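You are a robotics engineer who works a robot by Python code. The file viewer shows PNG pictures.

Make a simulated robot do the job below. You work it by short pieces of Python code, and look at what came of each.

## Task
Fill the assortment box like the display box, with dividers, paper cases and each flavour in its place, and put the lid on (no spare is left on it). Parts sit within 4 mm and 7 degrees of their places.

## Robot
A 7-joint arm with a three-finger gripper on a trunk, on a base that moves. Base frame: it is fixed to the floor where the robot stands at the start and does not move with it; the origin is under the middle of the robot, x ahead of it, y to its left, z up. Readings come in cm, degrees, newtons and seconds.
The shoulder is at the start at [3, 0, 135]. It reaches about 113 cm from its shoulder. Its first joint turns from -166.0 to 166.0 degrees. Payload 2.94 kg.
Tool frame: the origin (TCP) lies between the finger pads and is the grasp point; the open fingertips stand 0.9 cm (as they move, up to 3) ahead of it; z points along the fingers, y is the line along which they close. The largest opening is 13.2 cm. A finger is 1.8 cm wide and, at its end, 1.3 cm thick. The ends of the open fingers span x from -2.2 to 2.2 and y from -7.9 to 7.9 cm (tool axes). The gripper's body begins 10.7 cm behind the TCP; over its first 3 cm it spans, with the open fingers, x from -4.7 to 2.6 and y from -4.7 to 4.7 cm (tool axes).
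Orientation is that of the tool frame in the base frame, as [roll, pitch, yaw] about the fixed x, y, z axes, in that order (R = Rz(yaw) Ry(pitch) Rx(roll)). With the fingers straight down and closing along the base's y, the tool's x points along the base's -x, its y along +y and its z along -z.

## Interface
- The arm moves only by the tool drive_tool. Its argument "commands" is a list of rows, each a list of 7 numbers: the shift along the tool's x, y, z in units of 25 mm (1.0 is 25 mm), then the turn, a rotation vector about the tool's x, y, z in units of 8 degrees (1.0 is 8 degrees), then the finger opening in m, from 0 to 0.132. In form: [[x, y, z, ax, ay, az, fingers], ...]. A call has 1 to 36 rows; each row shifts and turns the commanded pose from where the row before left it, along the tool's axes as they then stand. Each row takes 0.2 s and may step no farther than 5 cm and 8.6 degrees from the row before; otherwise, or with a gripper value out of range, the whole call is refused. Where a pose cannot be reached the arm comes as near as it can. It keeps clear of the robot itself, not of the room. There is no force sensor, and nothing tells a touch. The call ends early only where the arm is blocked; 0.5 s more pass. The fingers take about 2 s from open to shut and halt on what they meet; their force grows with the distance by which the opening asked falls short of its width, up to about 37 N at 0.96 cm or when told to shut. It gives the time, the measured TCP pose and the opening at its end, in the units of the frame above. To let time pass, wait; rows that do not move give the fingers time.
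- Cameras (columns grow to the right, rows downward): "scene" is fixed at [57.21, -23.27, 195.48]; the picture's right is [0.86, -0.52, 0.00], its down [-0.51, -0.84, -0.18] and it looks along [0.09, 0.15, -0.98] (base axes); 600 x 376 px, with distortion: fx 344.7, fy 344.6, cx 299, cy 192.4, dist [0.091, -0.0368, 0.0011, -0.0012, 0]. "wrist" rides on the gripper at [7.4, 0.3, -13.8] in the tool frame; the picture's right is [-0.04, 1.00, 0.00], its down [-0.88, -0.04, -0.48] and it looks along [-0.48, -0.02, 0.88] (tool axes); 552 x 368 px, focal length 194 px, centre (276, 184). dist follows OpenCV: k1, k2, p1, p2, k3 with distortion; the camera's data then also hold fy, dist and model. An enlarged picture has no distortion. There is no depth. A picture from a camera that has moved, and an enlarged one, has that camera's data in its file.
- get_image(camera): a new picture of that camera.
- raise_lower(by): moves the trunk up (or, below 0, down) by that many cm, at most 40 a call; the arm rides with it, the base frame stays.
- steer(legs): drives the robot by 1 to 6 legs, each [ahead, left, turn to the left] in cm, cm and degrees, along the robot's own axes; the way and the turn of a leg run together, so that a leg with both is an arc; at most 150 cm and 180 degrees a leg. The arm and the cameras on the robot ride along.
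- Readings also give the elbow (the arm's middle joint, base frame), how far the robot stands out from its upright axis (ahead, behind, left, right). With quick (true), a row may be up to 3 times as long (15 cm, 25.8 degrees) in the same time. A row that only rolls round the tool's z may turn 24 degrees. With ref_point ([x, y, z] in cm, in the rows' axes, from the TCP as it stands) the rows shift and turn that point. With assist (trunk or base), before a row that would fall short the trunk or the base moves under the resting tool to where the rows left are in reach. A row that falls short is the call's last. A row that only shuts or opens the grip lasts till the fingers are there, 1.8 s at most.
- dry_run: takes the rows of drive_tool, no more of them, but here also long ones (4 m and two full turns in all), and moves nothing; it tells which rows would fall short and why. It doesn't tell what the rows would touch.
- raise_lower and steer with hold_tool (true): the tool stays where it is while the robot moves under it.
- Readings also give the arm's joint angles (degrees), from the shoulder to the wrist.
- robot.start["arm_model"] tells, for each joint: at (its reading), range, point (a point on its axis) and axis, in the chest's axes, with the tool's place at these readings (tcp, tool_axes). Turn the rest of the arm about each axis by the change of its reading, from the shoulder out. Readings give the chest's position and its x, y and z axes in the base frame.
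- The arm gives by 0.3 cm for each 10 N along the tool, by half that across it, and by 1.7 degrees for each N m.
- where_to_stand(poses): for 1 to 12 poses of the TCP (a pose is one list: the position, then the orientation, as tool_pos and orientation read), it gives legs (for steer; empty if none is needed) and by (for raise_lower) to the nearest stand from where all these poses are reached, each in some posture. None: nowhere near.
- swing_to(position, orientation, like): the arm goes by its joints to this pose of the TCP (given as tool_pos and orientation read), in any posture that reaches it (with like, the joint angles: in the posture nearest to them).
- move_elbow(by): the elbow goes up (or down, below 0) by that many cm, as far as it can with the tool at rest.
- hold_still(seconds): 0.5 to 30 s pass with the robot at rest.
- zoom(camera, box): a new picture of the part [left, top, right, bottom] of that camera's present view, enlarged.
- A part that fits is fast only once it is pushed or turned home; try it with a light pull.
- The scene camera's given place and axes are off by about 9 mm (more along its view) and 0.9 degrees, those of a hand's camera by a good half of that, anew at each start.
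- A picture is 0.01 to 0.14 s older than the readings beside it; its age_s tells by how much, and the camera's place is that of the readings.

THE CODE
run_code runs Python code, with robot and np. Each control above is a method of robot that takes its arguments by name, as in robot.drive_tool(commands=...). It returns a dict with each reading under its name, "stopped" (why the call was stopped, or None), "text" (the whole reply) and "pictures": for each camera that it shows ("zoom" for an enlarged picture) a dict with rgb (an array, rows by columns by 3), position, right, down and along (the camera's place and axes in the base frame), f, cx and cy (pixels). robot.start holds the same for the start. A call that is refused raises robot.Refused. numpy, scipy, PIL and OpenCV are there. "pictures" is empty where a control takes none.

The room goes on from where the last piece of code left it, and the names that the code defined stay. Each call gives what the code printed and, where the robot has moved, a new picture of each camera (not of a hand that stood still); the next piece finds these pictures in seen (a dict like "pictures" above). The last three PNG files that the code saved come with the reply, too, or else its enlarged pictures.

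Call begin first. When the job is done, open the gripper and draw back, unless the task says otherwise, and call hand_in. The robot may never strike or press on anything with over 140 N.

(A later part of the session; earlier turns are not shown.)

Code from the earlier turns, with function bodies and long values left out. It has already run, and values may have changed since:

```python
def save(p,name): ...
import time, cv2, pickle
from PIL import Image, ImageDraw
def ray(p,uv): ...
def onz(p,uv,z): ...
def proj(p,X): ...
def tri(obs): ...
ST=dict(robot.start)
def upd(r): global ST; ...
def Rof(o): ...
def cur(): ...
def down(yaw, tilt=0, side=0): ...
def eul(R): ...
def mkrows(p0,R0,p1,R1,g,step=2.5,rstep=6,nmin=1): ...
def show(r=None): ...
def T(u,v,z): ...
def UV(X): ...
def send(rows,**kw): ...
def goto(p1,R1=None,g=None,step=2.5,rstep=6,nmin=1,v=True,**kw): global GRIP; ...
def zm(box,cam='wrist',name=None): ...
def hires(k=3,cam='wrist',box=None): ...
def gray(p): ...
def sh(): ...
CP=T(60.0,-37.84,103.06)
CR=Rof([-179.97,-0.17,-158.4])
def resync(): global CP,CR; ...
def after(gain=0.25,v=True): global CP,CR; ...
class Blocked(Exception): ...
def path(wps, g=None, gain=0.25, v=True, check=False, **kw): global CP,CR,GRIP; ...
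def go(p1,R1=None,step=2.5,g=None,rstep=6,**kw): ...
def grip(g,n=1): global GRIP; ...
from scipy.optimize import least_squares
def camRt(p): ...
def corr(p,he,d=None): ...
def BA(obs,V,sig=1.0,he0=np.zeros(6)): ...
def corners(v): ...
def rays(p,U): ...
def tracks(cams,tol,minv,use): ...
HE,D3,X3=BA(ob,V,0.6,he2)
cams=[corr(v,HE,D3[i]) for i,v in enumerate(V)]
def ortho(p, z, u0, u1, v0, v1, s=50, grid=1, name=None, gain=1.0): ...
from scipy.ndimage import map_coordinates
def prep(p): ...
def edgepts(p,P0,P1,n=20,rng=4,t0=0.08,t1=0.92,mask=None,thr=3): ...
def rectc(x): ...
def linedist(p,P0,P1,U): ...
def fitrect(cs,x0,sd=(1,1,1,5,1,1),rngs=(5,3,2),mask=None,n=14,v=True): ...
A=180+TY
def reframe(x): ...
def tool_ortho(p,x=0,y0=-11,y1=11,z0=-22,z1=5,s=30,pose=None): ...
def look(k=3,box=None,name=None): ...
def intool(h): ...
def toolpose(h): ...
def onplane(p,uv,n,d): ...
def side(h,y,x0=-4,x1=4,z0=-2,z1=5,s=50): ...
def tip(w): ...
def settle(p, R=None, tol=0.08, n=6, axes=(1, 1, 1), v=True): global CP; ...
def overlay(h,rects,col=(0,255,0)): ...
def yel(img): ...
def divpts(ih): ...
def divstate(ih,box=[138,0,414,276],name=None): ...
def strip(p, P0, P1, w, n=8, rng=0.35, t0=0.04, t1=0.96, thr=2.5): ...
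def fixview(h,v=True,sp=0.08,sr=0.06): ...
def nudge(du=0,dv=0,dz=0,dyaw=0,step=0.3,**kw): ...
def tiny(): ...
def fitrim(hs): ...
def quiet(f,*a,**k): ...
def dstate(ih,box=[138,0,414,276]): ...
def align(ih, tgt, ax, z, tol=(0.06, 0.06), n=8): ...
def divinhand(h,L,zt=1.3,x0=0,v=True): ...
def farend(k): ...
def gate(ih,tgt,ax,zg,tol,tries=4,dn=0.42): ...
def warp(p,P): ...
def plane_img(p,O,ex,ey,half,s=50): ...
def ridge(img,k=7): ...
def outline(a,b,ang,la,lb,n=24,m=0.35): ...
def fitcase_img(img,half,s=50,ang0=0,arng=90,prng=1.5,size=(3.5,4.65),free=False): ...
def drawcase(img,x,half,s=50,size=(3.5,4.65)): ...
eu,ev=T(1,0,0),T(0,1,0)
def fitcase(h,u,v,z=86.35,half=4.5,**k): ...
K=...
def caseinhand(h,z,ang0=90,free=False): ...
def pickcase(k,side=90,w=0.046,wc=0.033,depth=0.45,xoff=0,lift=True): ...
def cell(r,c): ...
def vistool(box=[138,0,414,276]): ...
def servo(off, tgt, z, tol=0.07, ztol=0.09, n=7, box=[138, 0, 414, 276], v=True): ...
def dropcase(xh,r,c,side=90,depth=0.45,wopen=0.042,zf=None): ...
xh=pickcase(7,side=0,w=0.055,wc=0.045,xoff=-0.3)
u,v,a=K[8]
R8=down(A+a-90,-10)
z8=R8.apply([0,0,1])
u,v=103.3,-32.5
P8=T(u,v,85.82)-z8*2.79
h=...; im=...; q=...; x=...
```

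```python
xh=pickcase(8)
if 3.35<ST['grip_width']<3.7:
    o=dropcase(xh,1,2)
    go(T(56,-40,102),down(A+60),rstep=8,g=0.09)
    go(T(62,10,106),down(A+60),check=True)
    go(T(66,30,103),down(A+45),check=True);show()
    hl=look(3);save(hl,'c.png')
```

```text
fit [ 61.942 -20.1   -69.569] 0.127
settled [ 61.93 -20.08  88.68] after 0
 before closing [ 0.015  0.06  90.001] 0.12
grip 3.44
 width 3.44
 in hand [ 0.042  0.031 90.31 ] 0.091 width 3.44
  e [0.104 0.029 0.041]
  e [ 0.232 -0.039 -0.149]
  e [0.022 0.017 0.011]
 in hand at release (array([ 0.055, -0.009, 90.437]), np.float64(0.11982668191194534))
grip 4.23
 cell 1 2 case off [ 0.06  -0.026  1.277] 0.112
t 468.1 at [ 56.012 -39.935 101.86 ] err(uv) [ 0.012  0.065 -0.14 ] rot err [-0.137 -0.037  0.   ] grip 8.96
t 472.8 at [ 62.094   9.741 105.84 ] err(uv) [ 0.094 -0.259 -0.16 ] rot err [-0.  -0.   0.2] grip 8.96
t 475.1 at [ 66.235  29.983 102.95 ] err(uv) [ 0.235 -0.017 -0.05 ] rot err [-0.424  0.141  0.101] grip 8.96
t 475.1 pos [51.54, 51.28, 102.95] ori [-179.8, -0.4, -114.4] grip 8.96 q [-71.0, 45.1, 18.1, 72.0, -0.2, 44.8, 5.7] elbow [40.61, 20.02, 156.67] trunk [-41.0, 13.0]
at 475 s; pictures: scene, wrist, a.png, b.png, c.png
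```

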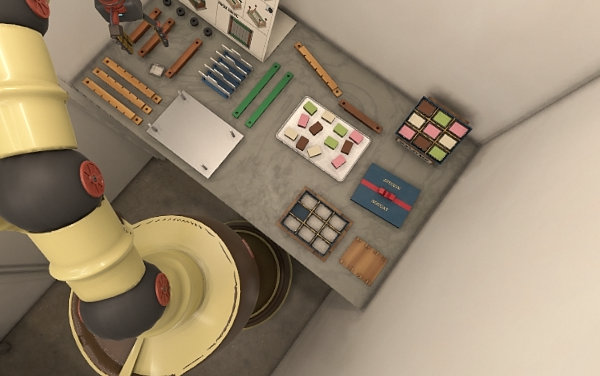

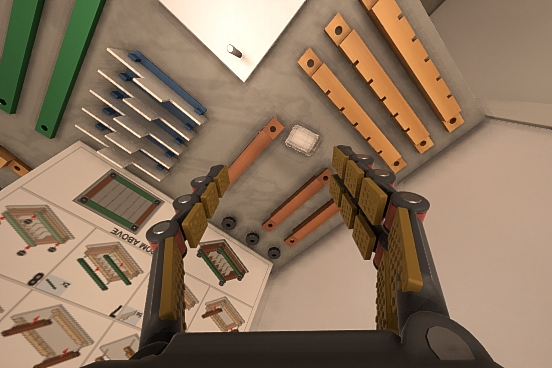

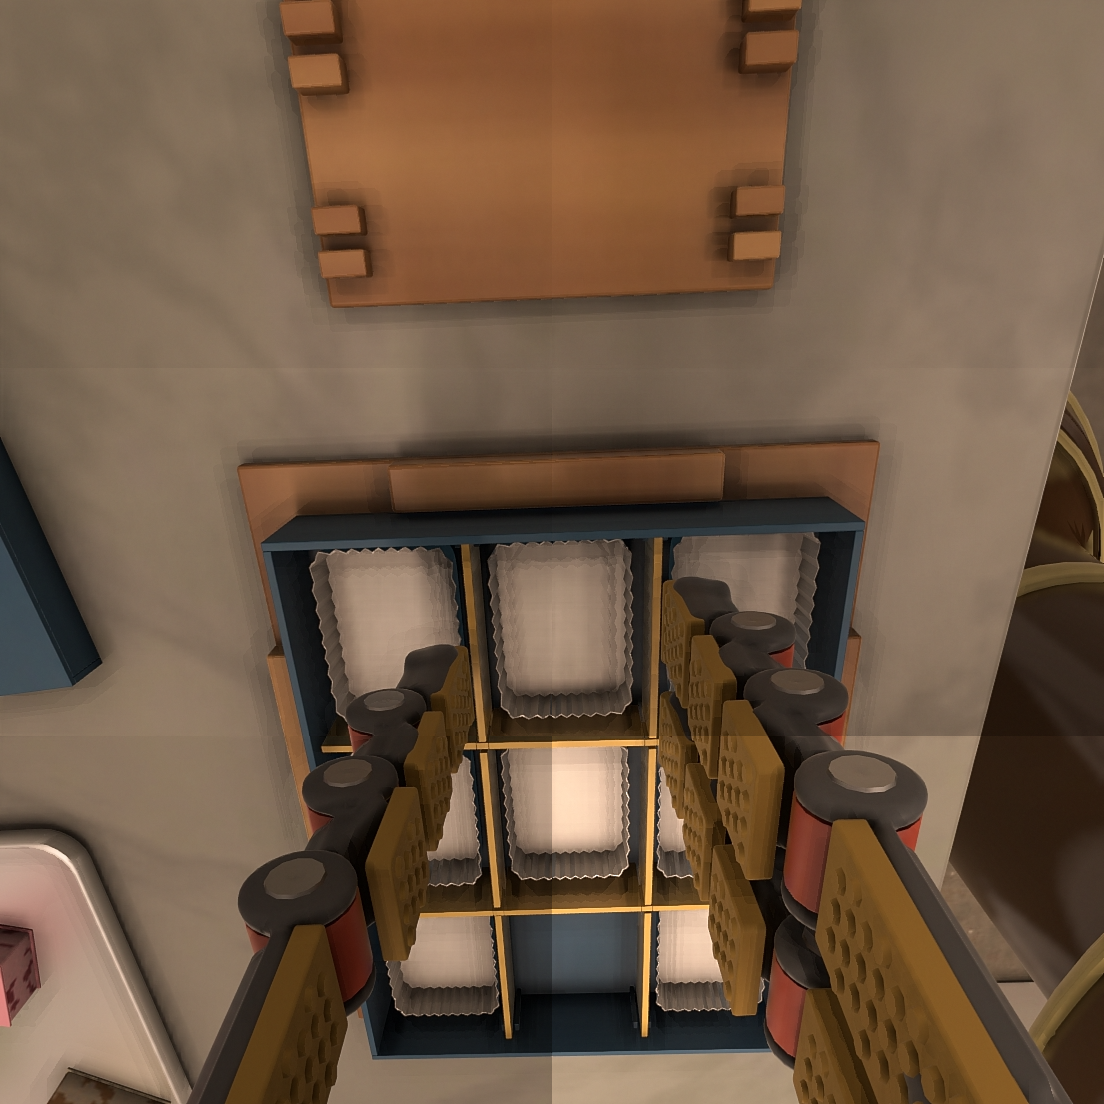

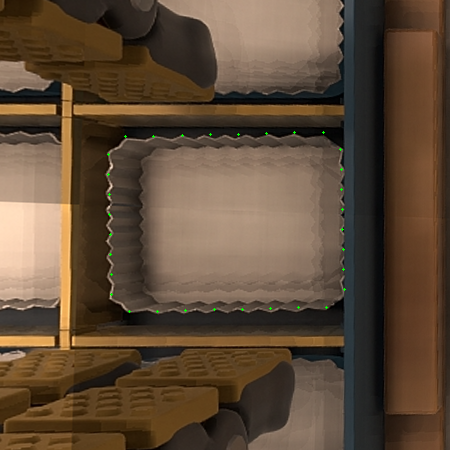

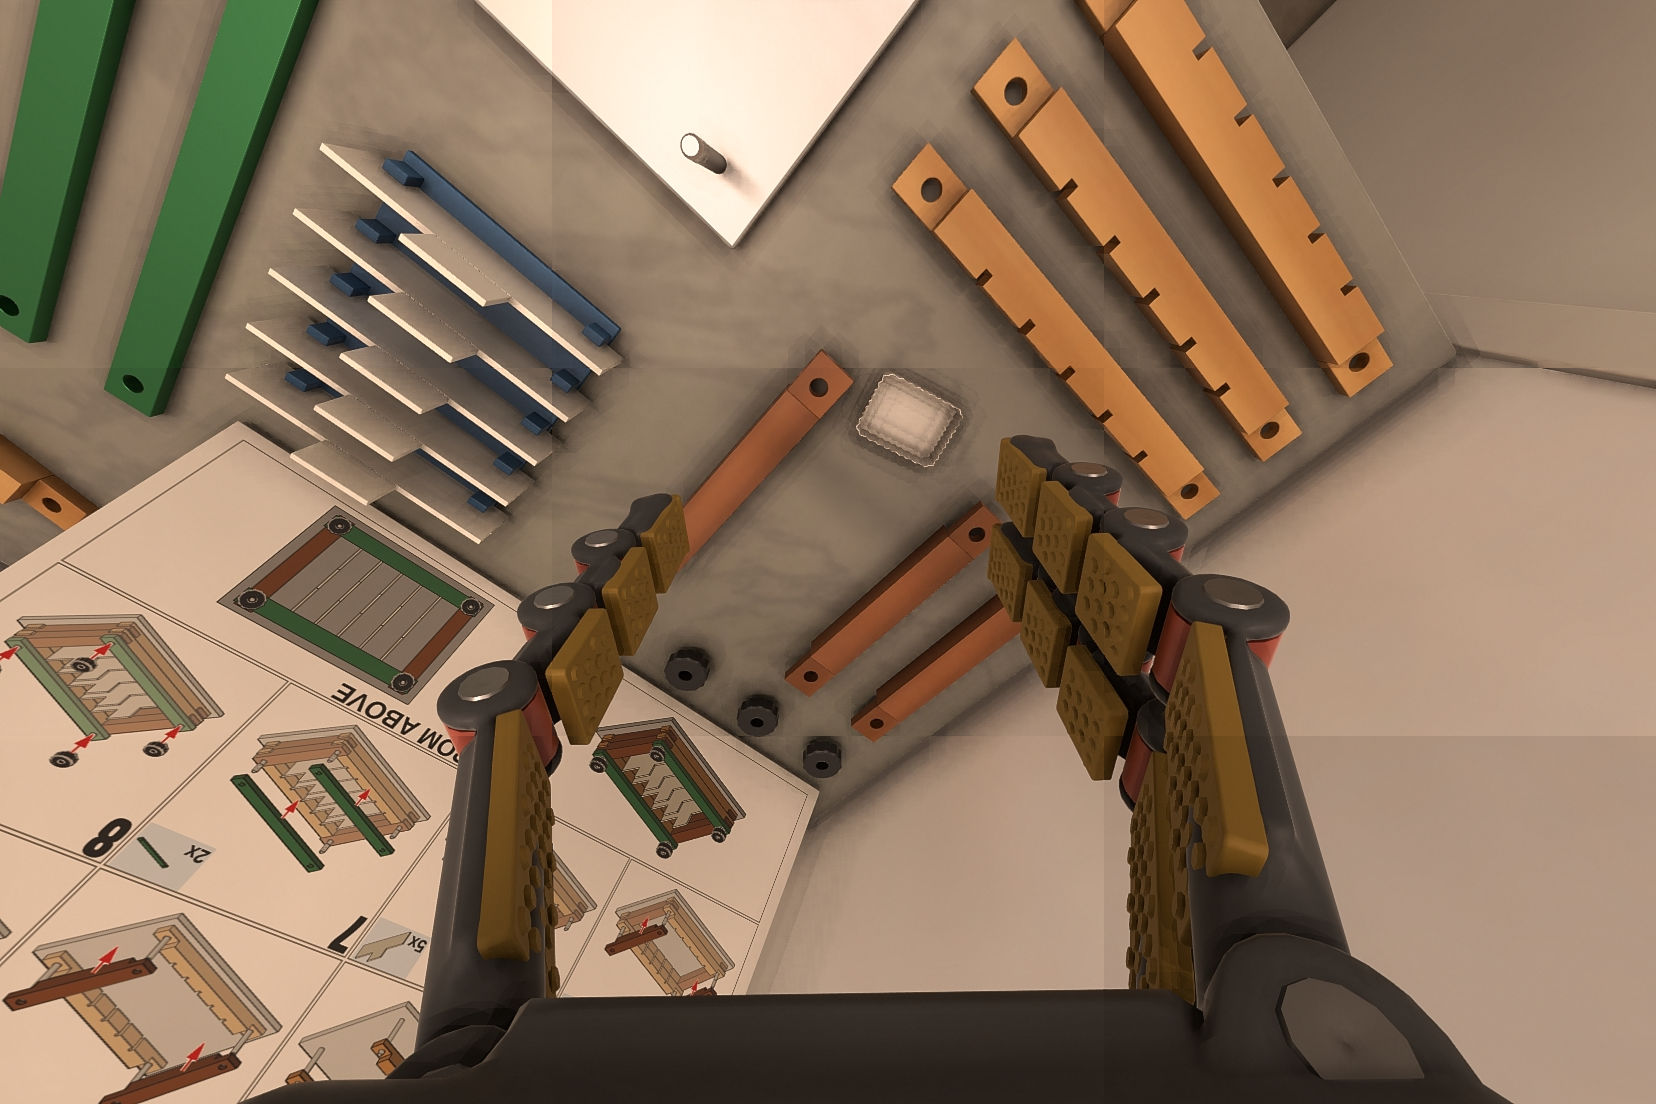

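```python
c=UV(onz(hl,(910,418),86.35));x,q,im=fitcase(hl,c[0],c[1]);print(x,q);K[9]=tuple(x)
def feet(img,u0,u1,v0,v1,s,P,R,w,col,th=1.45):
    for (xa,xb,ya,yb) in[(-.95,.95,-w/2-th,-w/2),(.35,2.25,w/2,w/2+th),(-2.25,-.35,w/2,w/2+th)]:
        Q=UV(P+R.apply(np.array([[xa,ya,0],[xb,ya,0],[xb,yb,0],[xa,yb,0]])))
        U=np.stack([(v1-Q[:,1])*s,(u1-Q[:,0])*s],1);cv2.polylines(img,[np.round(U).astype(np.int32)],True,col,1,cv2.LINE_AA)
u,v,a=K[9];W_=(round(u)-10,round(u)+10,round(v)-12,round(v)+12,45)
img=ortho(hl,86.5,*W_,grid=2);feet(img,*W_,T(u,v,0),down(A+90+a),4.4,(0,255,0));Image.fromarray(img).save('a.png')
print('left table edge',UV(onz(hl,(1455,355),85.15)),UV(onz(hl,(850,790),85.15)),'pin top',UV(onz(hl,(690,146),91)),UV(onz(hl,(717,165),85.9)))
```

```text
[64.56  33.861 15.842] 0.12427332997322083
left table edge [43.449 52.106 85.15 ] [87.86  51.904 85.15 ] pin top [62.411 19.454 91.   ] [62.437 19.569 85.9  ]
at 475 s; pictures: a.png
```

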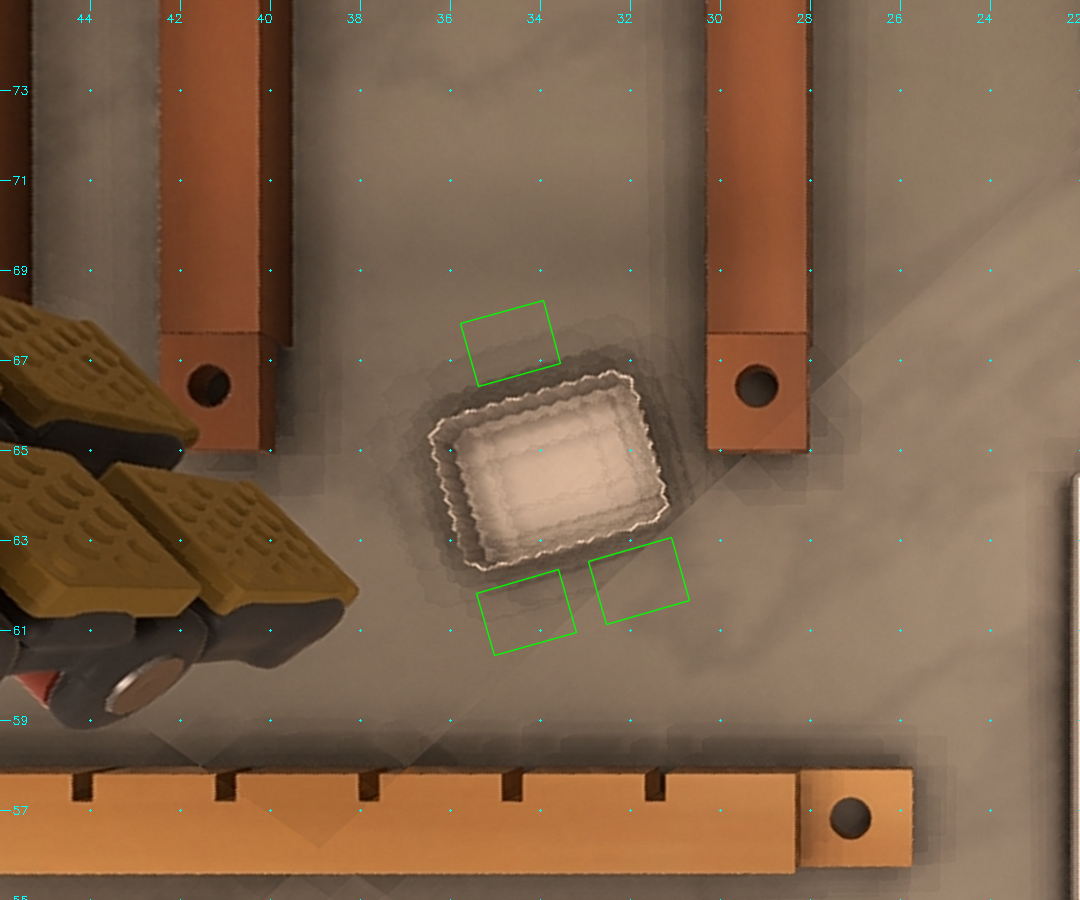

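```python
go(T(u,v,97),down(A+90+a),rstep=8,check=True,g=0.045)
xh=pickcase(9,w=0.045)
if 3.35<ST['grip_width']<3.7:
    go(CP*[1,1,0]+[0,0,101],step=1.5,v=False)
    go(T(58,-28,101),down(A+90),check=True)
    o=dropcase(xh,1,0)
    go(T(62,-40,96),down(A,8),rstep=8,g=0.10)
    h0=look(4,box=[138,0,414,184]);print(fitrim([h0]));h=fixview(h0)
    ortho(h,87.06,48,63,-50,-30,70,name='c.png',gain=1.3,grid=0)
    CASE={}
    for r in range(3):
        for c in range(3):
            tg=cell(r,c);x,q,im=fitcase(h,tg[0],tg[1],z=87.06,ang0=0,arng=12,prng=0.6);CASE[r,c]=x;print(r,c,x-[tg[0],tg[1],0],round(q,3))
```

```text
t 477.8 at [64.533 33.854 96.9  ] err(uv) [-0.027 -0.006 -0.1  ] rot err [ 0.    -0.    -0.142] grip 4.54
 fit [64.525 33.687 16.001] 0.128
settled [64.553 33.793 88.67 ] after 2
 before closing [ 0.095  0.02  90.001] 0.115
grip 3.49
 width 3.49
 in hand [ 0.065  0.02  89.999] 0.09 width 3.49
t 493.3 at [ 57.956 -27.882 100.9  ] err(uv) [-0.044  0.118 -0.1  ] rot err [ 0.2   -0.099  0.4  ] grip 3.49
  e [ 0.066  0.059 -0.054]
  e [-0.063  0.035 -0.08 ]
 in hand at release (array([ 0.064, -0.008, 90.371]), np.float64(0.13073422014713287))
grip 4.15
 cell 1 0 case off [ 0.011 -0.061  0.63 ] 0.117
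t 501.6 at [ 61.948 -39.934  95.99 ] err(uv) [-0.052  0.066 -0.01 ] rot err [0.297 0.2   0.058] grip 10.03
[ 55.571 -40.072  88.35    0.013  13.2    16.8  ]
view fix [ 0.151  0.088 -0.067] [ 0.015 -0.028 -0.026] med 0.04 [12, 10, 10, 12]
0 0 [-0.02  -0.045  0.001] 0.092
0 1 [ 0.092 -0.081  0.265] 0.119
0 2 [-0.022 -0.104  0.518] 0.097
1 0 [-0.009 -0.08   0.415] 0.123
1 1 [ 0.081 -0.147  0.917] 0.141
1 2 [0.033 0.002 0.939] 0.123
2 0 [-0.1   -0.055  0.002] 0.107
2 1 [0.05  0.023 0.401] 0.097
2 2 [-0.     0.055 -0.   ] 0.099
at 502 s; pictures: scene, wrist, a.png, b.png, c.png
```

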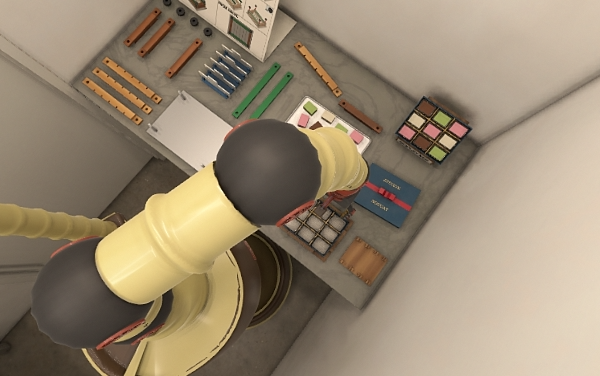

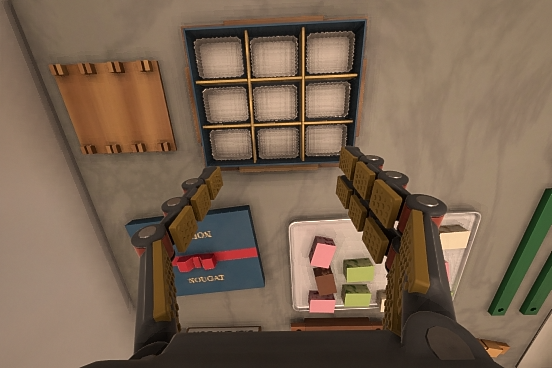

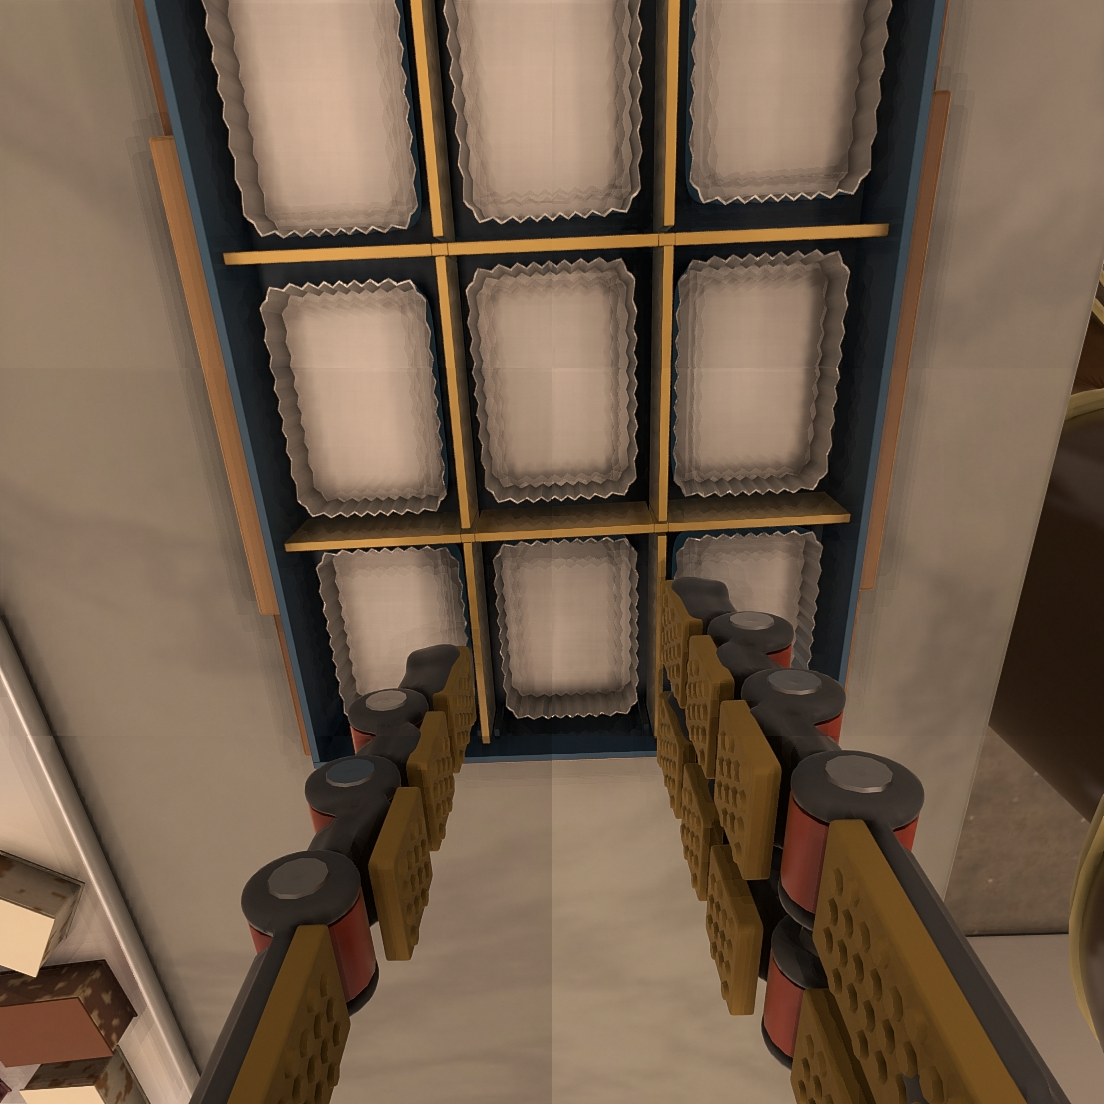

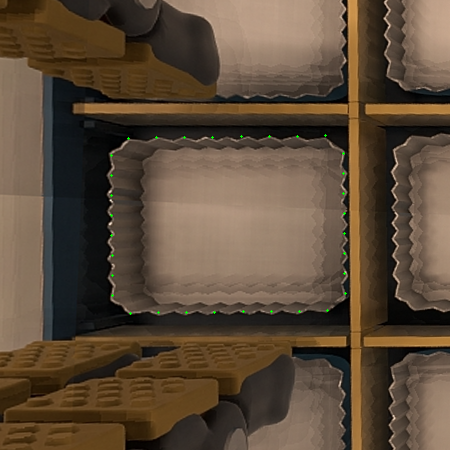

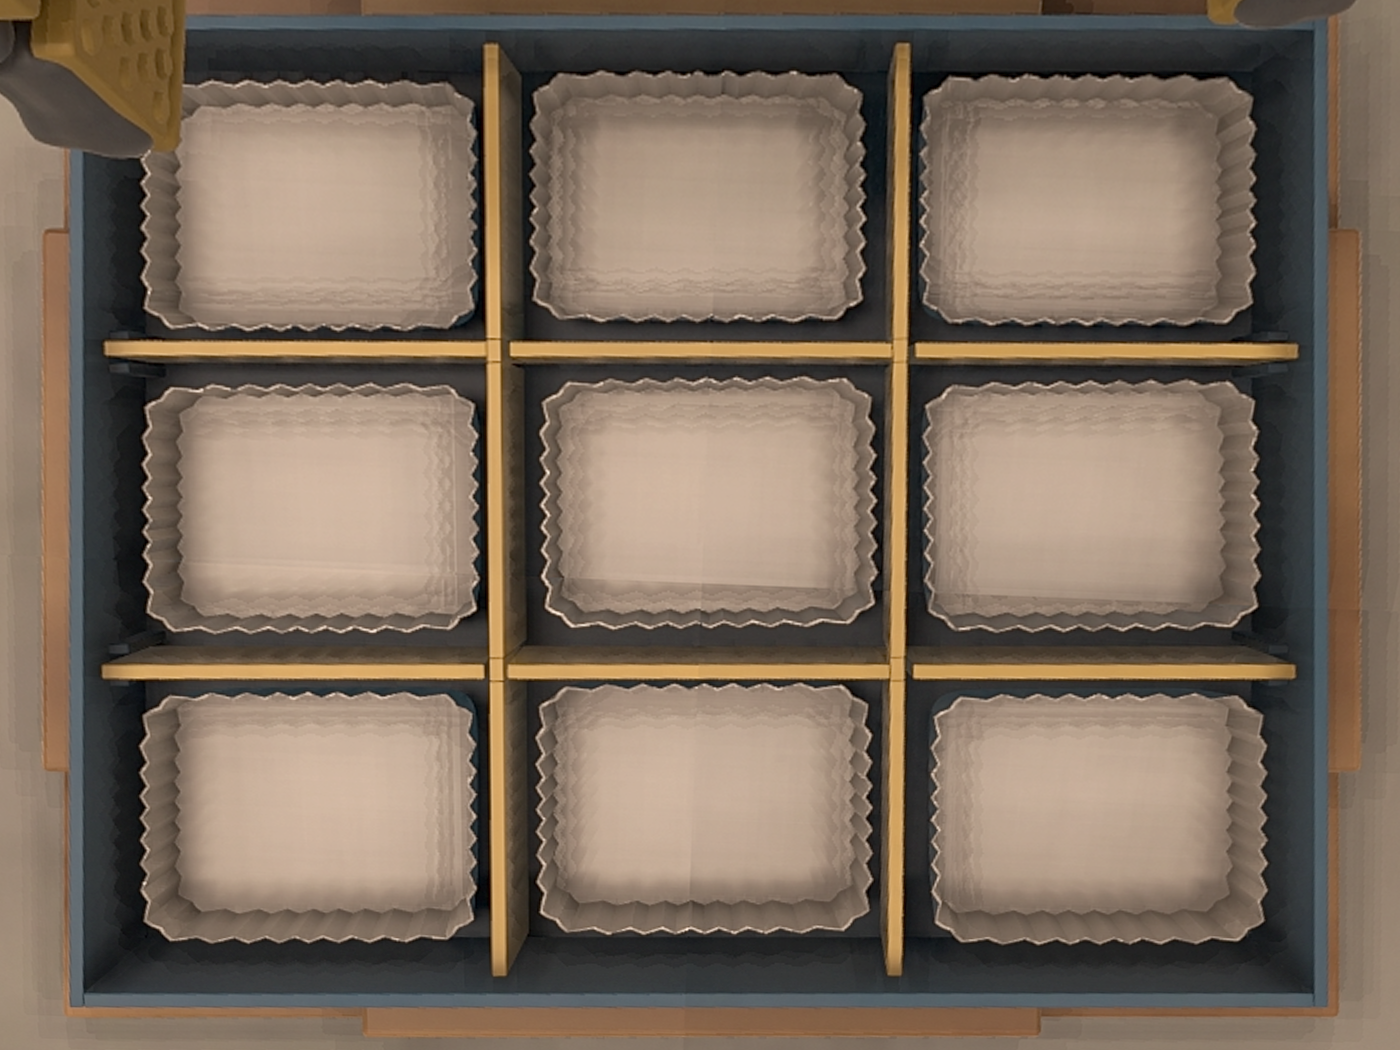

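```python
RIM=np.array([55.65,-40.03,88.35,0,13.2,16.8]);BOX=np.array([55.65,-40.03,88.35,0,13.0,16.6])
for k in CASE: CASE[k]=CASE[k]+[-0.10,-0.05,0]
def cell(r,c): return np.array([RIM[0]+4.4*(r-1),RIM[1]-5.6*(c-1)])
go(T(86,-26,98),down(A,8),check=True,g=0.132)
ht1=look(4,box=[138,0,414,184])
go(T(79,-18,98),down(A+90,8),rstep=8,check=True)
ht2=look(4,box=[138,0,414,184])
save(ht1,'a.png');ortho(ht1,87.33,69,91,-40,-11,50,name='b.png',grid=2);
```

```text
t 504.6 at [ 86.071 -25.956  97.86 ] err(uv) [ 0.071  0.044 -0.14 ] rot err [-0.198 -0.     0.128] grip 13.18
t 507.4 at [ 79.154 -17.957  97.97 ] err(uv) [ 0.154  0.043 -0.03 ] rot err [ 0.1   -0.198  0.228] grip 13.18
at 507 s; pictures: scene, wrist, a.png, b.png
```

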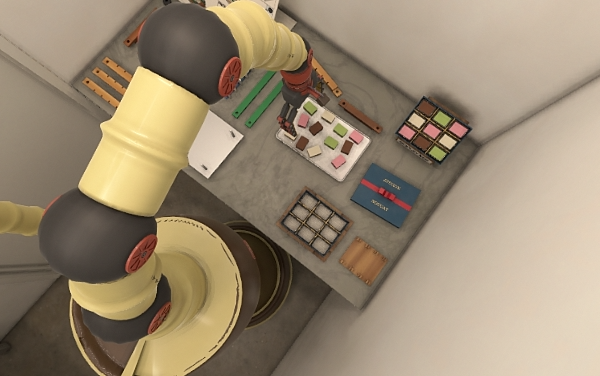

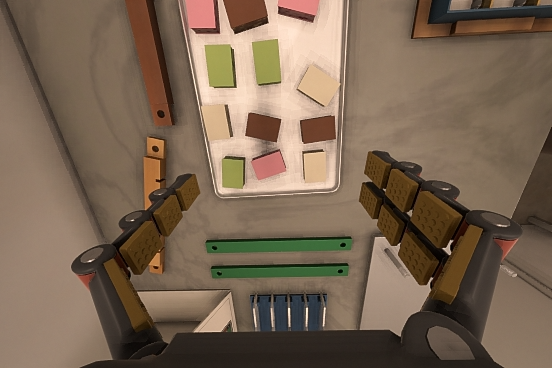

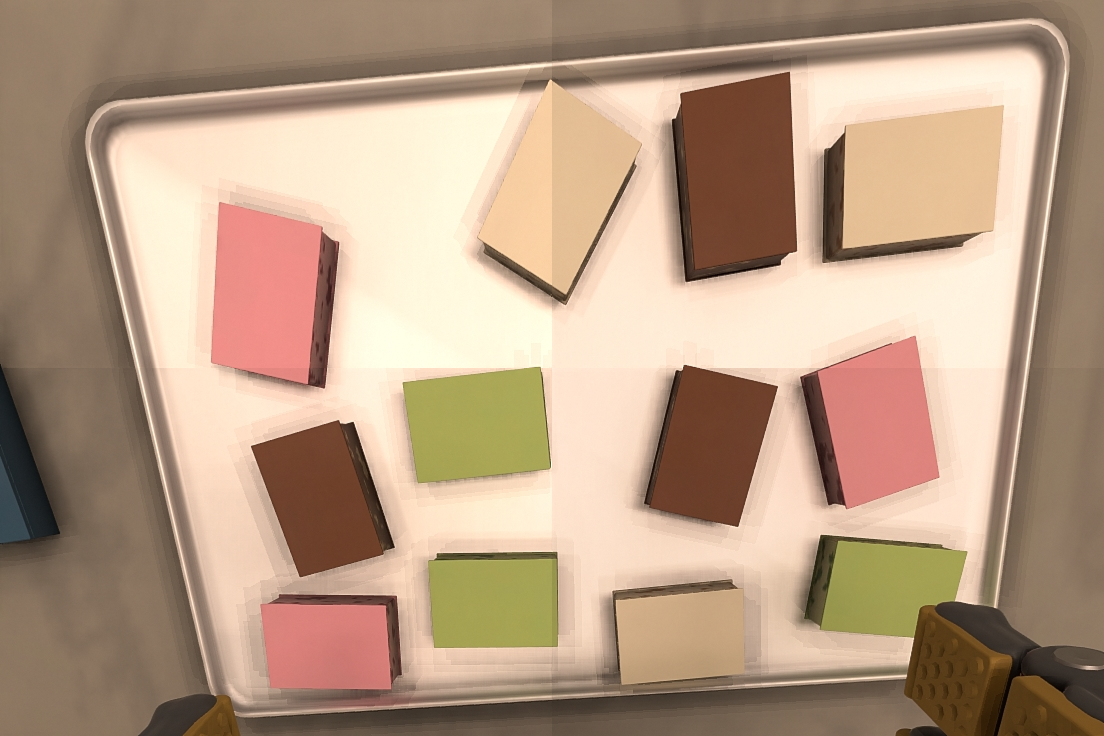

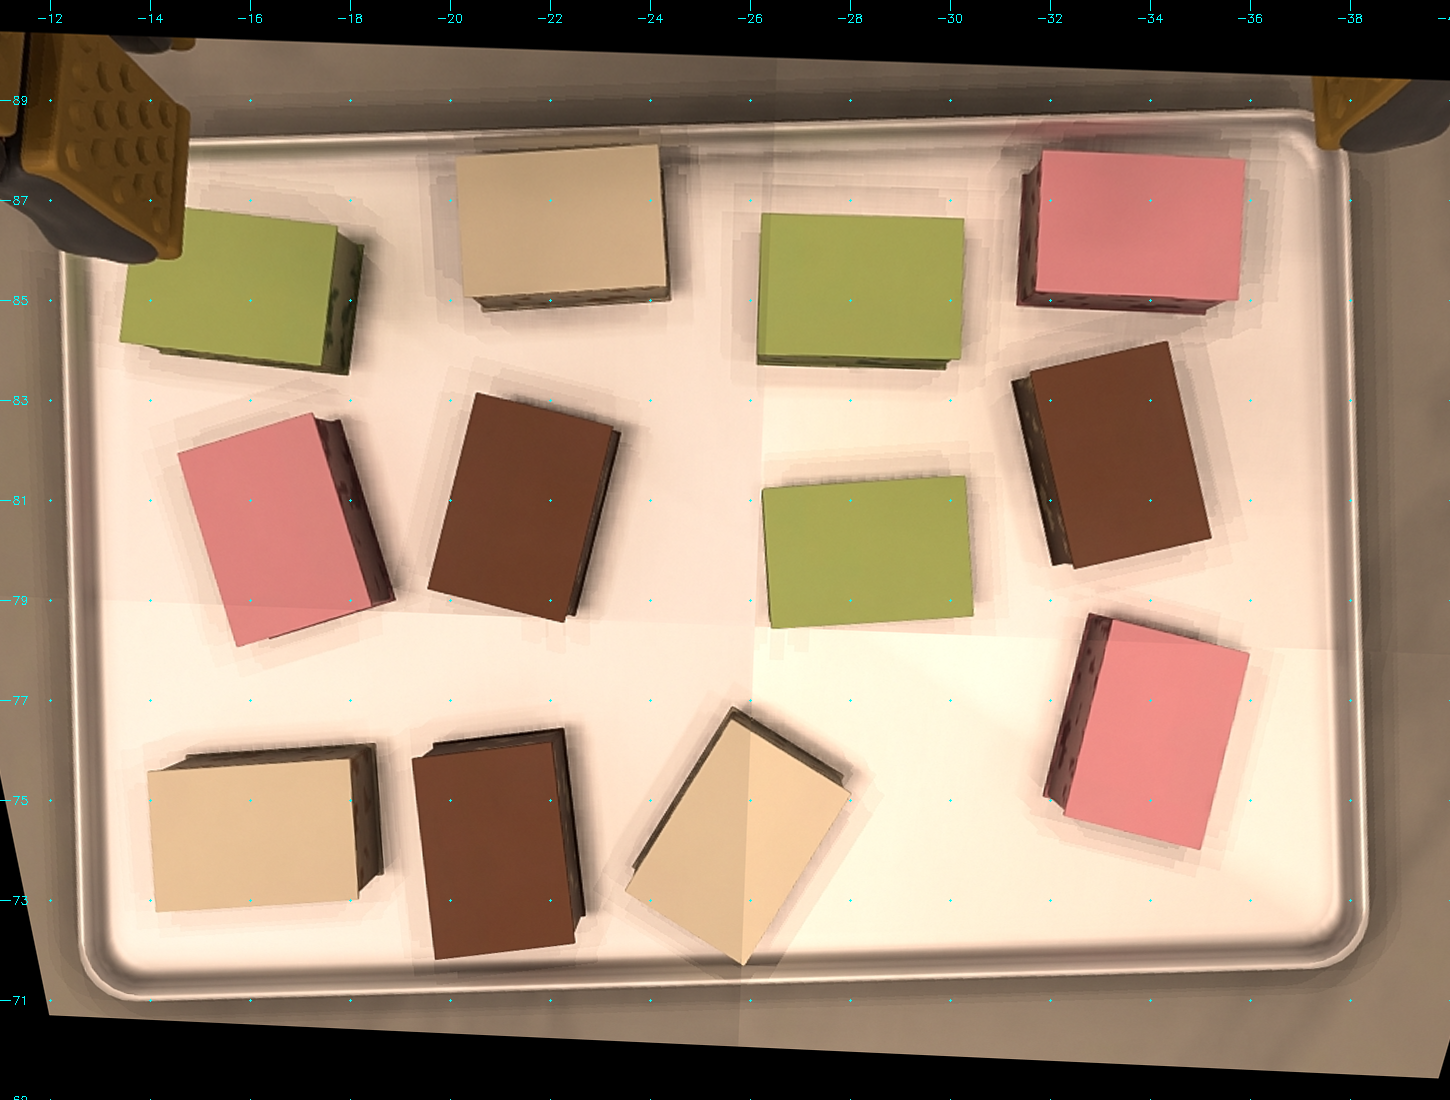

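```python
def fitsweet_img(img,half,x0,s=50,size=(2.8,4.0),rngs=(0.45,0.2,0.12),free=False):
    g=cv2.GaussianBlur(np.log(img.astype(np.float32)+15),(0,0),1.0);x=np.array(list(x0)+list(size),float)
    for rng in rngs:
        c,sn=np.cos(np.radians(x[2])),np.sin(np.radians(x[2]));ea,eb=np.array([c,sn]),np.array([-sn,c]);E=[]
        for k,(n,t,hn,ht) in enumerate([(ea,eb,x[3]/2,x[4]/2),(-ea,eb,x[3]/2,x[4]/2),(eb,ea,x[4]/2,x[3]/2),(-eb,ea,x[4]/2,x[3]/2)]):
            ss=np.arange(-rng-0.06,rng+0.061,0.01)
            for tt in np.linspace(-ht+0.3,ht-0.3,14):
                Q=(x[:2]+t*tt+(hn+ss)[:,None]*n+half)*s-.5
                pr=np.stack([map_coordinates(g[...,ch],[Q[:,0],Q[:,1]],order=1) for ch in range(3)],1)
                gr=np.linalg.norm(pr[6:]-pr[:-6],axis=1)
                if gr.max()<0.1: continue
                j=int(np.argmax(gr>max(0.1,0.25*gr.max())))
                while j<len(gr)-1 and gr[j+1]>gr[j]: j+=1
                if j==0 or j==len(gr)-1: continue
                E.append((k,x[:2]+t*tt+(hn+ss[j+3])*n))
        if len(E)<12: return x,0
        ks=np.array([e[0] for e in E]);Ps=np.array([e[1] for e in E])
        def f(y):
            c,sn=np.cos(np.radians(y[2])),np.sin(np.radians(y[2]));N=np.array([[c,sn],[-c,-sn],[-sn,c],[sn,-c]]);H=np.array([y[3],y[3],y[4],y[4]])/2
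            return np.concatenate([((Ps-y[:2])*N[ks]).sum(1)-H[ks],(y[3:]-size)*(0.05 if free else 20),(y[:2]-x0[:2])*0.01])
        o=least_squares(f,x,loss='soft_l1',f_scale=0.03);o=least_squares(f,o.x,loss='cauchy',f_scale=0.02);x=o.x
    return x,float((np.abs(o.fun[:len(E)])<0.04).sum()/56)
def drawrect(img,x,half,s=50):
    img=img.copy()
    for P in (outline(*x[:5],n=6,m=0.1)+half)*s-.5: cv2.circle(img,(int(round(P[1])),int(round(P[0]))),1,(0,0,255),-1)
    return img
def fitsweet(h,u,v,a,z=87.33,half=3.6,**k):
    img=plane_img(h,T(u,v,z),eu,ev,half);x,q=fitsweet_img(img,half,np.array([0,0,a]),**k);im=drawrect(img,x,half)[::-1,::-1]
    x=x.copy();x[0]+=u;x[1]+=v;return x,q,im
SW=dict(G1=(85.2,-15.6,-7),C1=(86.5,-22.3,3.5),G2=(85.3,-28.2,-1.5),P1=(86.5,-33.8,-2.5),P2=(80.4,-16.5,-73),B1=(80.9,-21.4,76),G3=(80.0,-28.4,3.5),B2=(81.9,-33.4,-78),C2=(74.3,-16.1,3.5),B3=(74.0,-20.9,-83.5),C3=(74.2,-25.8,57),P3=(76.3,-34.1,76))
for n in SW:
    xs=[fitsweet(h,*SW[n],free=True)[:2] for h in(ht1,ht2,cams[13])]
    print(n,*['%s %.2f |'%(x,q) for x,q in xs])
    good=[x for x,q in xs if q>0.7];SW[n]=tuple(np.mean(good,0)[:3])
def poly(c,ang,ha,hb):
    return cv2.boxPoints(((c[0],c[1]),(2*ha,2*hb),ang))
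def pdist(Pa,Pb):
    def d(P,Q): return min(-cv2.pointPolygonTest(Q.astype(np.float32),(float(p[0]),float(p[1])),True) for p in P)
    return min(d(Pa,Pb),d(Pb,Pa))
def clearance(n,side,w,left):
    u,v,a=SW[n];R=down(A+side+a);out=[]
    for (xa,xb,ya,yb) in[(-.9,.9,-w/2-1.3,-w/2),(.4,2.2,w/2,w/2+1.3),(-2.2,-.4,w/2,w/2+1.3)]:
        F=UV(T(u,v,0)+R.apply(np.array([[xa,ya,0],[xb,ya,0],[xb,yb,0],[xa,yb,0]])))[:,:2]
        out+=[(pdist(F,poly(SW[m],SW[m][2],1.4,2.0)),m) for m in left if m!=n]
    return min(out)
left=list(SW)
for n in['P3','G3','C3','B2','G2','P1','C2','B1','P2']:
    print(n,[(side,round(side+SW[n][2]),*map(lambda t:round(t,2) if isinstance(t,float) else t,clearance(n,side,3.6 if abs(side)==90 else 4.8,left))) for side in(90,-90,0,180)]);left.remove(n)
```

```text
G1 [ 85.326 -15.566  -6.805   2.838   4.057] 0.88 | [ 85.501 -15.726  -6.657   2.816   4.002] 0.70 | [ 84.972 -15.33   -6.062   1.838   3.625] 0.48 |
C1 [ 86.578 -22.194   3.343   2.833   4.132] 0.79 | [ 86.753 -22.303   3.468   2.814   4.062] 0.93 | [ 86.683 -22.223   3.357   2.821   4.052] 0.82 |
G2 [ 85.278 -28.224  -1.559   2.827   4.102] 0.89 | [ 85.463 -28.307  -1.442   2.812   4.052] 1.00 | [ 85.391 -28.214  -1.244   2.813   4.048] 1.00 |
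P1 [ 86.493 -33.812  -2.6     2.828   4.065] 1.00 | [ 86.682 -33.855  -2.425   2.807   3.999] 0.54 | [ 86.608 -33.779  -2.248   2.818   4.057] 0.98 |
P2 [ 80.413 -16.481 -72.903   2.826   4.053] 1.00 | [ 80.604 -16.617 -72.978   2.813   4.06 ] 1.00 | [ 80.524 -16.526 -72.811   2.822   4.055] 1.00 |
B1 [ 80.841 -21.463  76.047   2.942   4.079] 1.00 | [ 81.046 -21.506  75.897   2.808   4.04 ] 1.00 | [ 80.945 -21.539  75.965   3.046   4.016] 0.57 |
G3 [ 79.965 -28.381   3.452   2.85    4.047] 0.98 | [ 80.157 -28.455   3.55    2.831   4.05 ] 1.00 | [ 80.087 -28.36    3.423   2.817   4.065] 1.00 |
B2 [ 81.858 -33.222 -77.363   3.228   4.057] 0.88 | [ 82.035 -33.21  -77.377   2.2     4.047] 0.68 | [ 82.039 -33.404 -77.29    2.799   4.03 ] 0.98 |
C2 [ 74.282 -16.051   3.596   2.824   4.071] 1.00 | [ 74.502 -16.057   3.22    2.83    4.305] 0.75 | [ 74.438 -16.099   3.744   2.84    4.054] 0.91 |
B3 [ 74.084 -20.959 -83.383   3.03    4.245] 0.95 | [ 74.25  -20.982 -83.395   2.841   4.139] 0.98 | [ 74.084 -20.936 -83.327   2.891   4.121] 0.93 |
C3 [ 74.148 -25.757  58.012   2.841   4.065] 0.79 | [ 74.343 -25.897  58.129   2.929   4.038] 0.80 | [ 74.288 -25.761  58.24    2.808   4.043] 0.96 |
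P3 [ 76.297 -34.143  75.973   2.828   4.057] 1.00 | [ 76.489 -34.204  75.989   2.799   4.007] 0.39 | [ 76.452 -34.125  75.936   2.821   4.056] 1.00 |
P3 [(90, 166, 1.17, 'G3'), (-90, -14, 0.59, 'B2'), (0, 76, -0.09, 'B2'), (180, 256, -0.68, 'B2')]
G3 [(90, 93, 0.5, 'C3'), (-90, -87, 0.64, 'G2'), (0, 3, 0.01, 'B2'), (180, 183, -0.2, 'B2')]
C3 [(90, 148, 0.44, 'B3'), (-90, -32, -0.37, 'B3'), (0, 58, -0.35, 'B3'), (180, 238, 0.81, 'B3')]
B2 [(90, 13, 0.41, 'G2'), (-90, -167, 0.31, 'P1'), (0, -77, -0.93, 'P1'), (180, 103, -0.59, 'P1')]
G2 [(90, 89, 2.17, 'P1'), (-90, -91, 1.32, 'P1'), (0, -1, -0.21, 'P1'), (180, 179, -0.2, 'P1')]
P1 [(90, 88, 7.22, 'C1'), (-90, -92, 7.52, 'C1'), (0, -2, 5.72, 'C1'), (180, 178, 5.76, 'C1')]
C2 [(90, 94, 0.69, 'P2'), (-90, -86, 0.78, 'P2'), (0, 4, -0.32, 'B3'), (180, 184, -0.34, 'B3')]
B1 [(90, 166, 0.33, 'P2'), (-90, -14, -0.34, 'P2'), (0, 76, 0.26, 'P2'), (180, 256, 0.11, 'C1')]
P2 [(90, 17, 1.9, 'G1'), (-90, -163, 0.6, 'G1'), (0, -73, -0.4, 'G1'), (180, 107, -0.48, 'G1')]
at 507 s; pictures: none, as the robot has not moved
```

```python
SW['B2']=(82.0,-33.4,-77.3)
left=list(SW)
for n,side in[('P3',-90),('G3',90),('G2',90),('B2',90),('P1',90),('C3',90),('C2',90),('B3',90),('P2',90)]:
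    print(n,round(side+SW[n][2]),clearance(n,side,3.6,left));left.remove(n)
SZ=(2.81,4.04)
def zoomtool(): 
    z=corr(zm([279-55,172-36.7,279+55,172+36.7]),HE);z['cx']-=.5;z['cy']-=.5;return z
def sweetinhand(z,h=None,free=False):
    h=h or zoomtool();q=intool(h);img=plane_img(q,np.array([0,0,z]),np.array([1.,0,0]),np.array([0,1.,0]),3.2)
    x,s=fitsweet_img(img,3.2,np.array([0,0,90.]),size=SZ,free=free);return x,s,drawrect(img,x,3.2)
def picksweet(n,side=90,w=0.036,wc=0.0262,depth=0.45):
    u,v,a=SW[n];zt=87.33-depth+2.76
    if cur()[0][2]<93.4: go(CP*[1,1,0]+[0,0,94],step=1.5,v=False)
    p,R=CP,CR;cy=(np.degrees(np.arctan2(*R.apply([1,0,0])[[1,0]]))-A+180)%360-180
    if abs(side+a-cy)>150: go((CP+T(u,v,94))/2,down(A+(side+a+cy)/2),rstep=8,check=True,g=w,v=False)
    go(T(u,v,94),down(A+side+a),rstep=8,check=True,g=w,v=False)
    for it in range(3):
        go(T(u,v,90.9),down(A+side+a),step=1,v=False)
        h=zoomtool();x,q,im=fitsweet(h,u,v,a,size=SZ);print(' fit',x[:3],round(q,2))
        if q<0.55: save(h,'a.png');Image.fromarray(im).save('b.png');raise Blocked('sweet not where expected')
        moved=np.hypot(x[0]-u,x[1]-v)>0.35 or abs(x[2]-a)>3
        u,v,a=((np.array([u,v,a])+x[:3])/2 if not moved else x[:3])
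        if not moved: break
    R=down(A+side+a);P=T(u,v,zt)
    go(P+[0,0,0.75],R,step=0.5,v=False);settle(P+[0,0,0.75],tol=0.12,n=3,axes=(1,1,0),v=False)
    go(P,R,step=0.4,v=False);settle(P,tol=0.09,n=5)
    x,s,im1=sweetinhand(2.76-depth);print(' before closing',x[:3],round(s,2))
    if s<0.5 or abs(x[1])>0.3: Image.fromarray(im1).save('a.png');raise Blocked('sweet not between the fingers')
    grip(wc,3);upd(robot.hold_still(seconds=0.5))
    go(P+[0,0,1],step=0.4,v=False);go(P*[1,1,0]+[0,0,94],step=1.2,v=False)
    h=zoomtool();x,s,im2=sweetinhand(2.76-depth,h);print(' in hand',x[:3],round(s,2),'width',ST['grip_width'])
    Image.fromarray(np.concatenate([im1,im2],1)).save('b.png');save(h,'a.png')
    return x
xh=picksweet('P3',-90)
```

```text
P3 -14 (0.6626721316873873, 'B2')
G3 93 (0.5025543418984696, 'C3')
G2 89 (1.1974085859597179, 'B2')
B2 13 (1.5792689451781918, 'P1')
P1 88 (7.223136943679344, 'C1')
C3 148 (0.44146187375692236, 'B3')
C2 94 (0.6931855113811503, 'P2')
B3 7 (2.66483418677759, 'P2')
P2 17 (0.1725094832218943, 'B1')
 fit [ 76.525 -34.177  75.828] 0.98
settled [ 76.483 -34.094  89.66 ] after 2
 before closing [ 0.007 -0.045 90.342] 1.0
grip 2.86
 in hand [ 0.024 -0.016 89.813] 0.8 width 2.86
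at 519 s; pictures: scene, wrist, b.png, a.png
```

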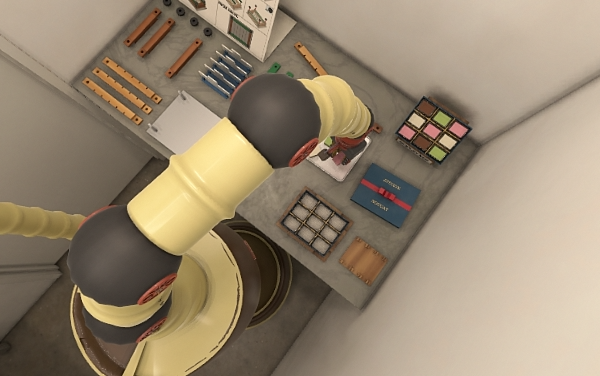

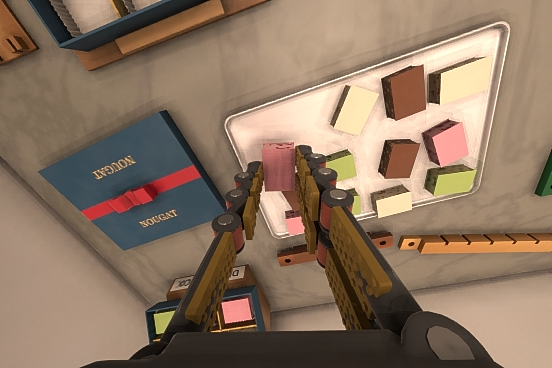

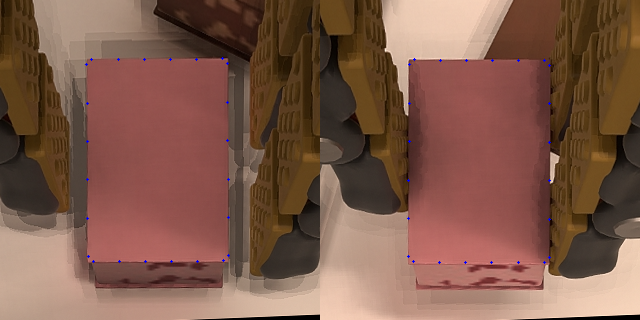

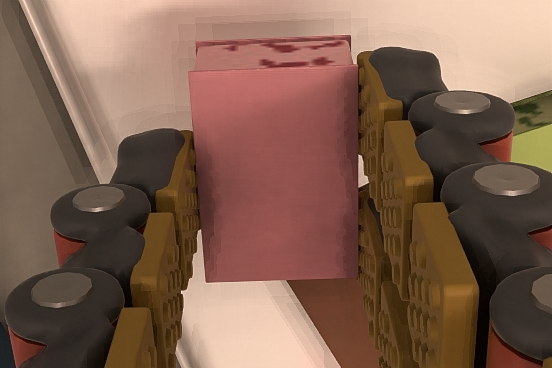

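```python
def dropsweet(xh,r,c,depth=0.45,wopen=0.036):
    tg0=cell(r,c);off=np.array([xh[0],xh[1],2.76-depth]);R=down(A+90+(xh[2]-90))
    go(T(tg0[0],tg0[1]+6,94),R,check=True,rstep=6,v=False)
    h,P,Rv=vistool();x,q,im=fitcase(h,tg0[0],tg0[1],z=87.06,ang0=0,arng=9,prng=0.5);print(' case',x-[tg0[0],tg0[1],0],round(q,3),'was',CASE[r,c]-[tg0[0],tg0[1],0])
    if q<0.07 or np.abs(x-CASE[r,c])[:2].max()>0.15: save(h,'a.png');Image.fromarray(im).save('b.png');raise Blocked('case changed')
    x=(x+CASE[r,c])/2;tg=tg0+0.8*(x[:2]-tg0);R=down(A+90+(xh[2]-90)+0.7*x[2])
    z=(87.86 if r==1 else 88.35)+0.13+2.77
    P=T(tg[0],tg[1],0)-R.apply(off)*[1,1,0]
    go(P+[0,0,94],R,v=False)
    go(P+[0,0,z+0.65],step=0.6,v=False);h,e=servo(off,tg,z+0.65,tol=0.09,ztol=0.2,n=4)
    x2,s,im2=sweetinhand(2.76-depth);print(' in hand',x2[:3],round(s,2))
    if s>0.6: off[:2]=(off[:2]+x2[:2])/2
    nudge(0,0,z-UV(CP)[2],step=0.35);h,e=servo(off,tg,z,tol=0.065)
    grip(wopen,3)
    go(CP+[0,0,1.6],step=0.8,v=False)
    h,P,R=vistool();x,q,im=fitsweet(h,tg0[0],tg0[1],0,z=87.68,size=SZ,free=True);print(' cell',r,c,'sweet off',x-[tg0[0],tg0[1],0,0,0],round(q,2))
    save(h,'a.png');Image.fromarray(im).save('b.png')
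    return x-[tg0[0],tg0[1],0,0,0],q
dropsweet(xh,1,1)
```

```text
case [ 0.117 -0.121  0.743] 0.133 was [ 0.081 -0.147  0.917]
  e [-0.024  0.051 -0.126]
 in hand [ 0.023 -0.014 89.923] 0.75
  e [-0.019  0.047 -0.078]
grip 3.6
 cell 1 1 sweet off [ 0.065 -0.108  1.597  2.821  4.068] 0.98
at 529 s; pictures: scene, wrist, a.png, b.png
```

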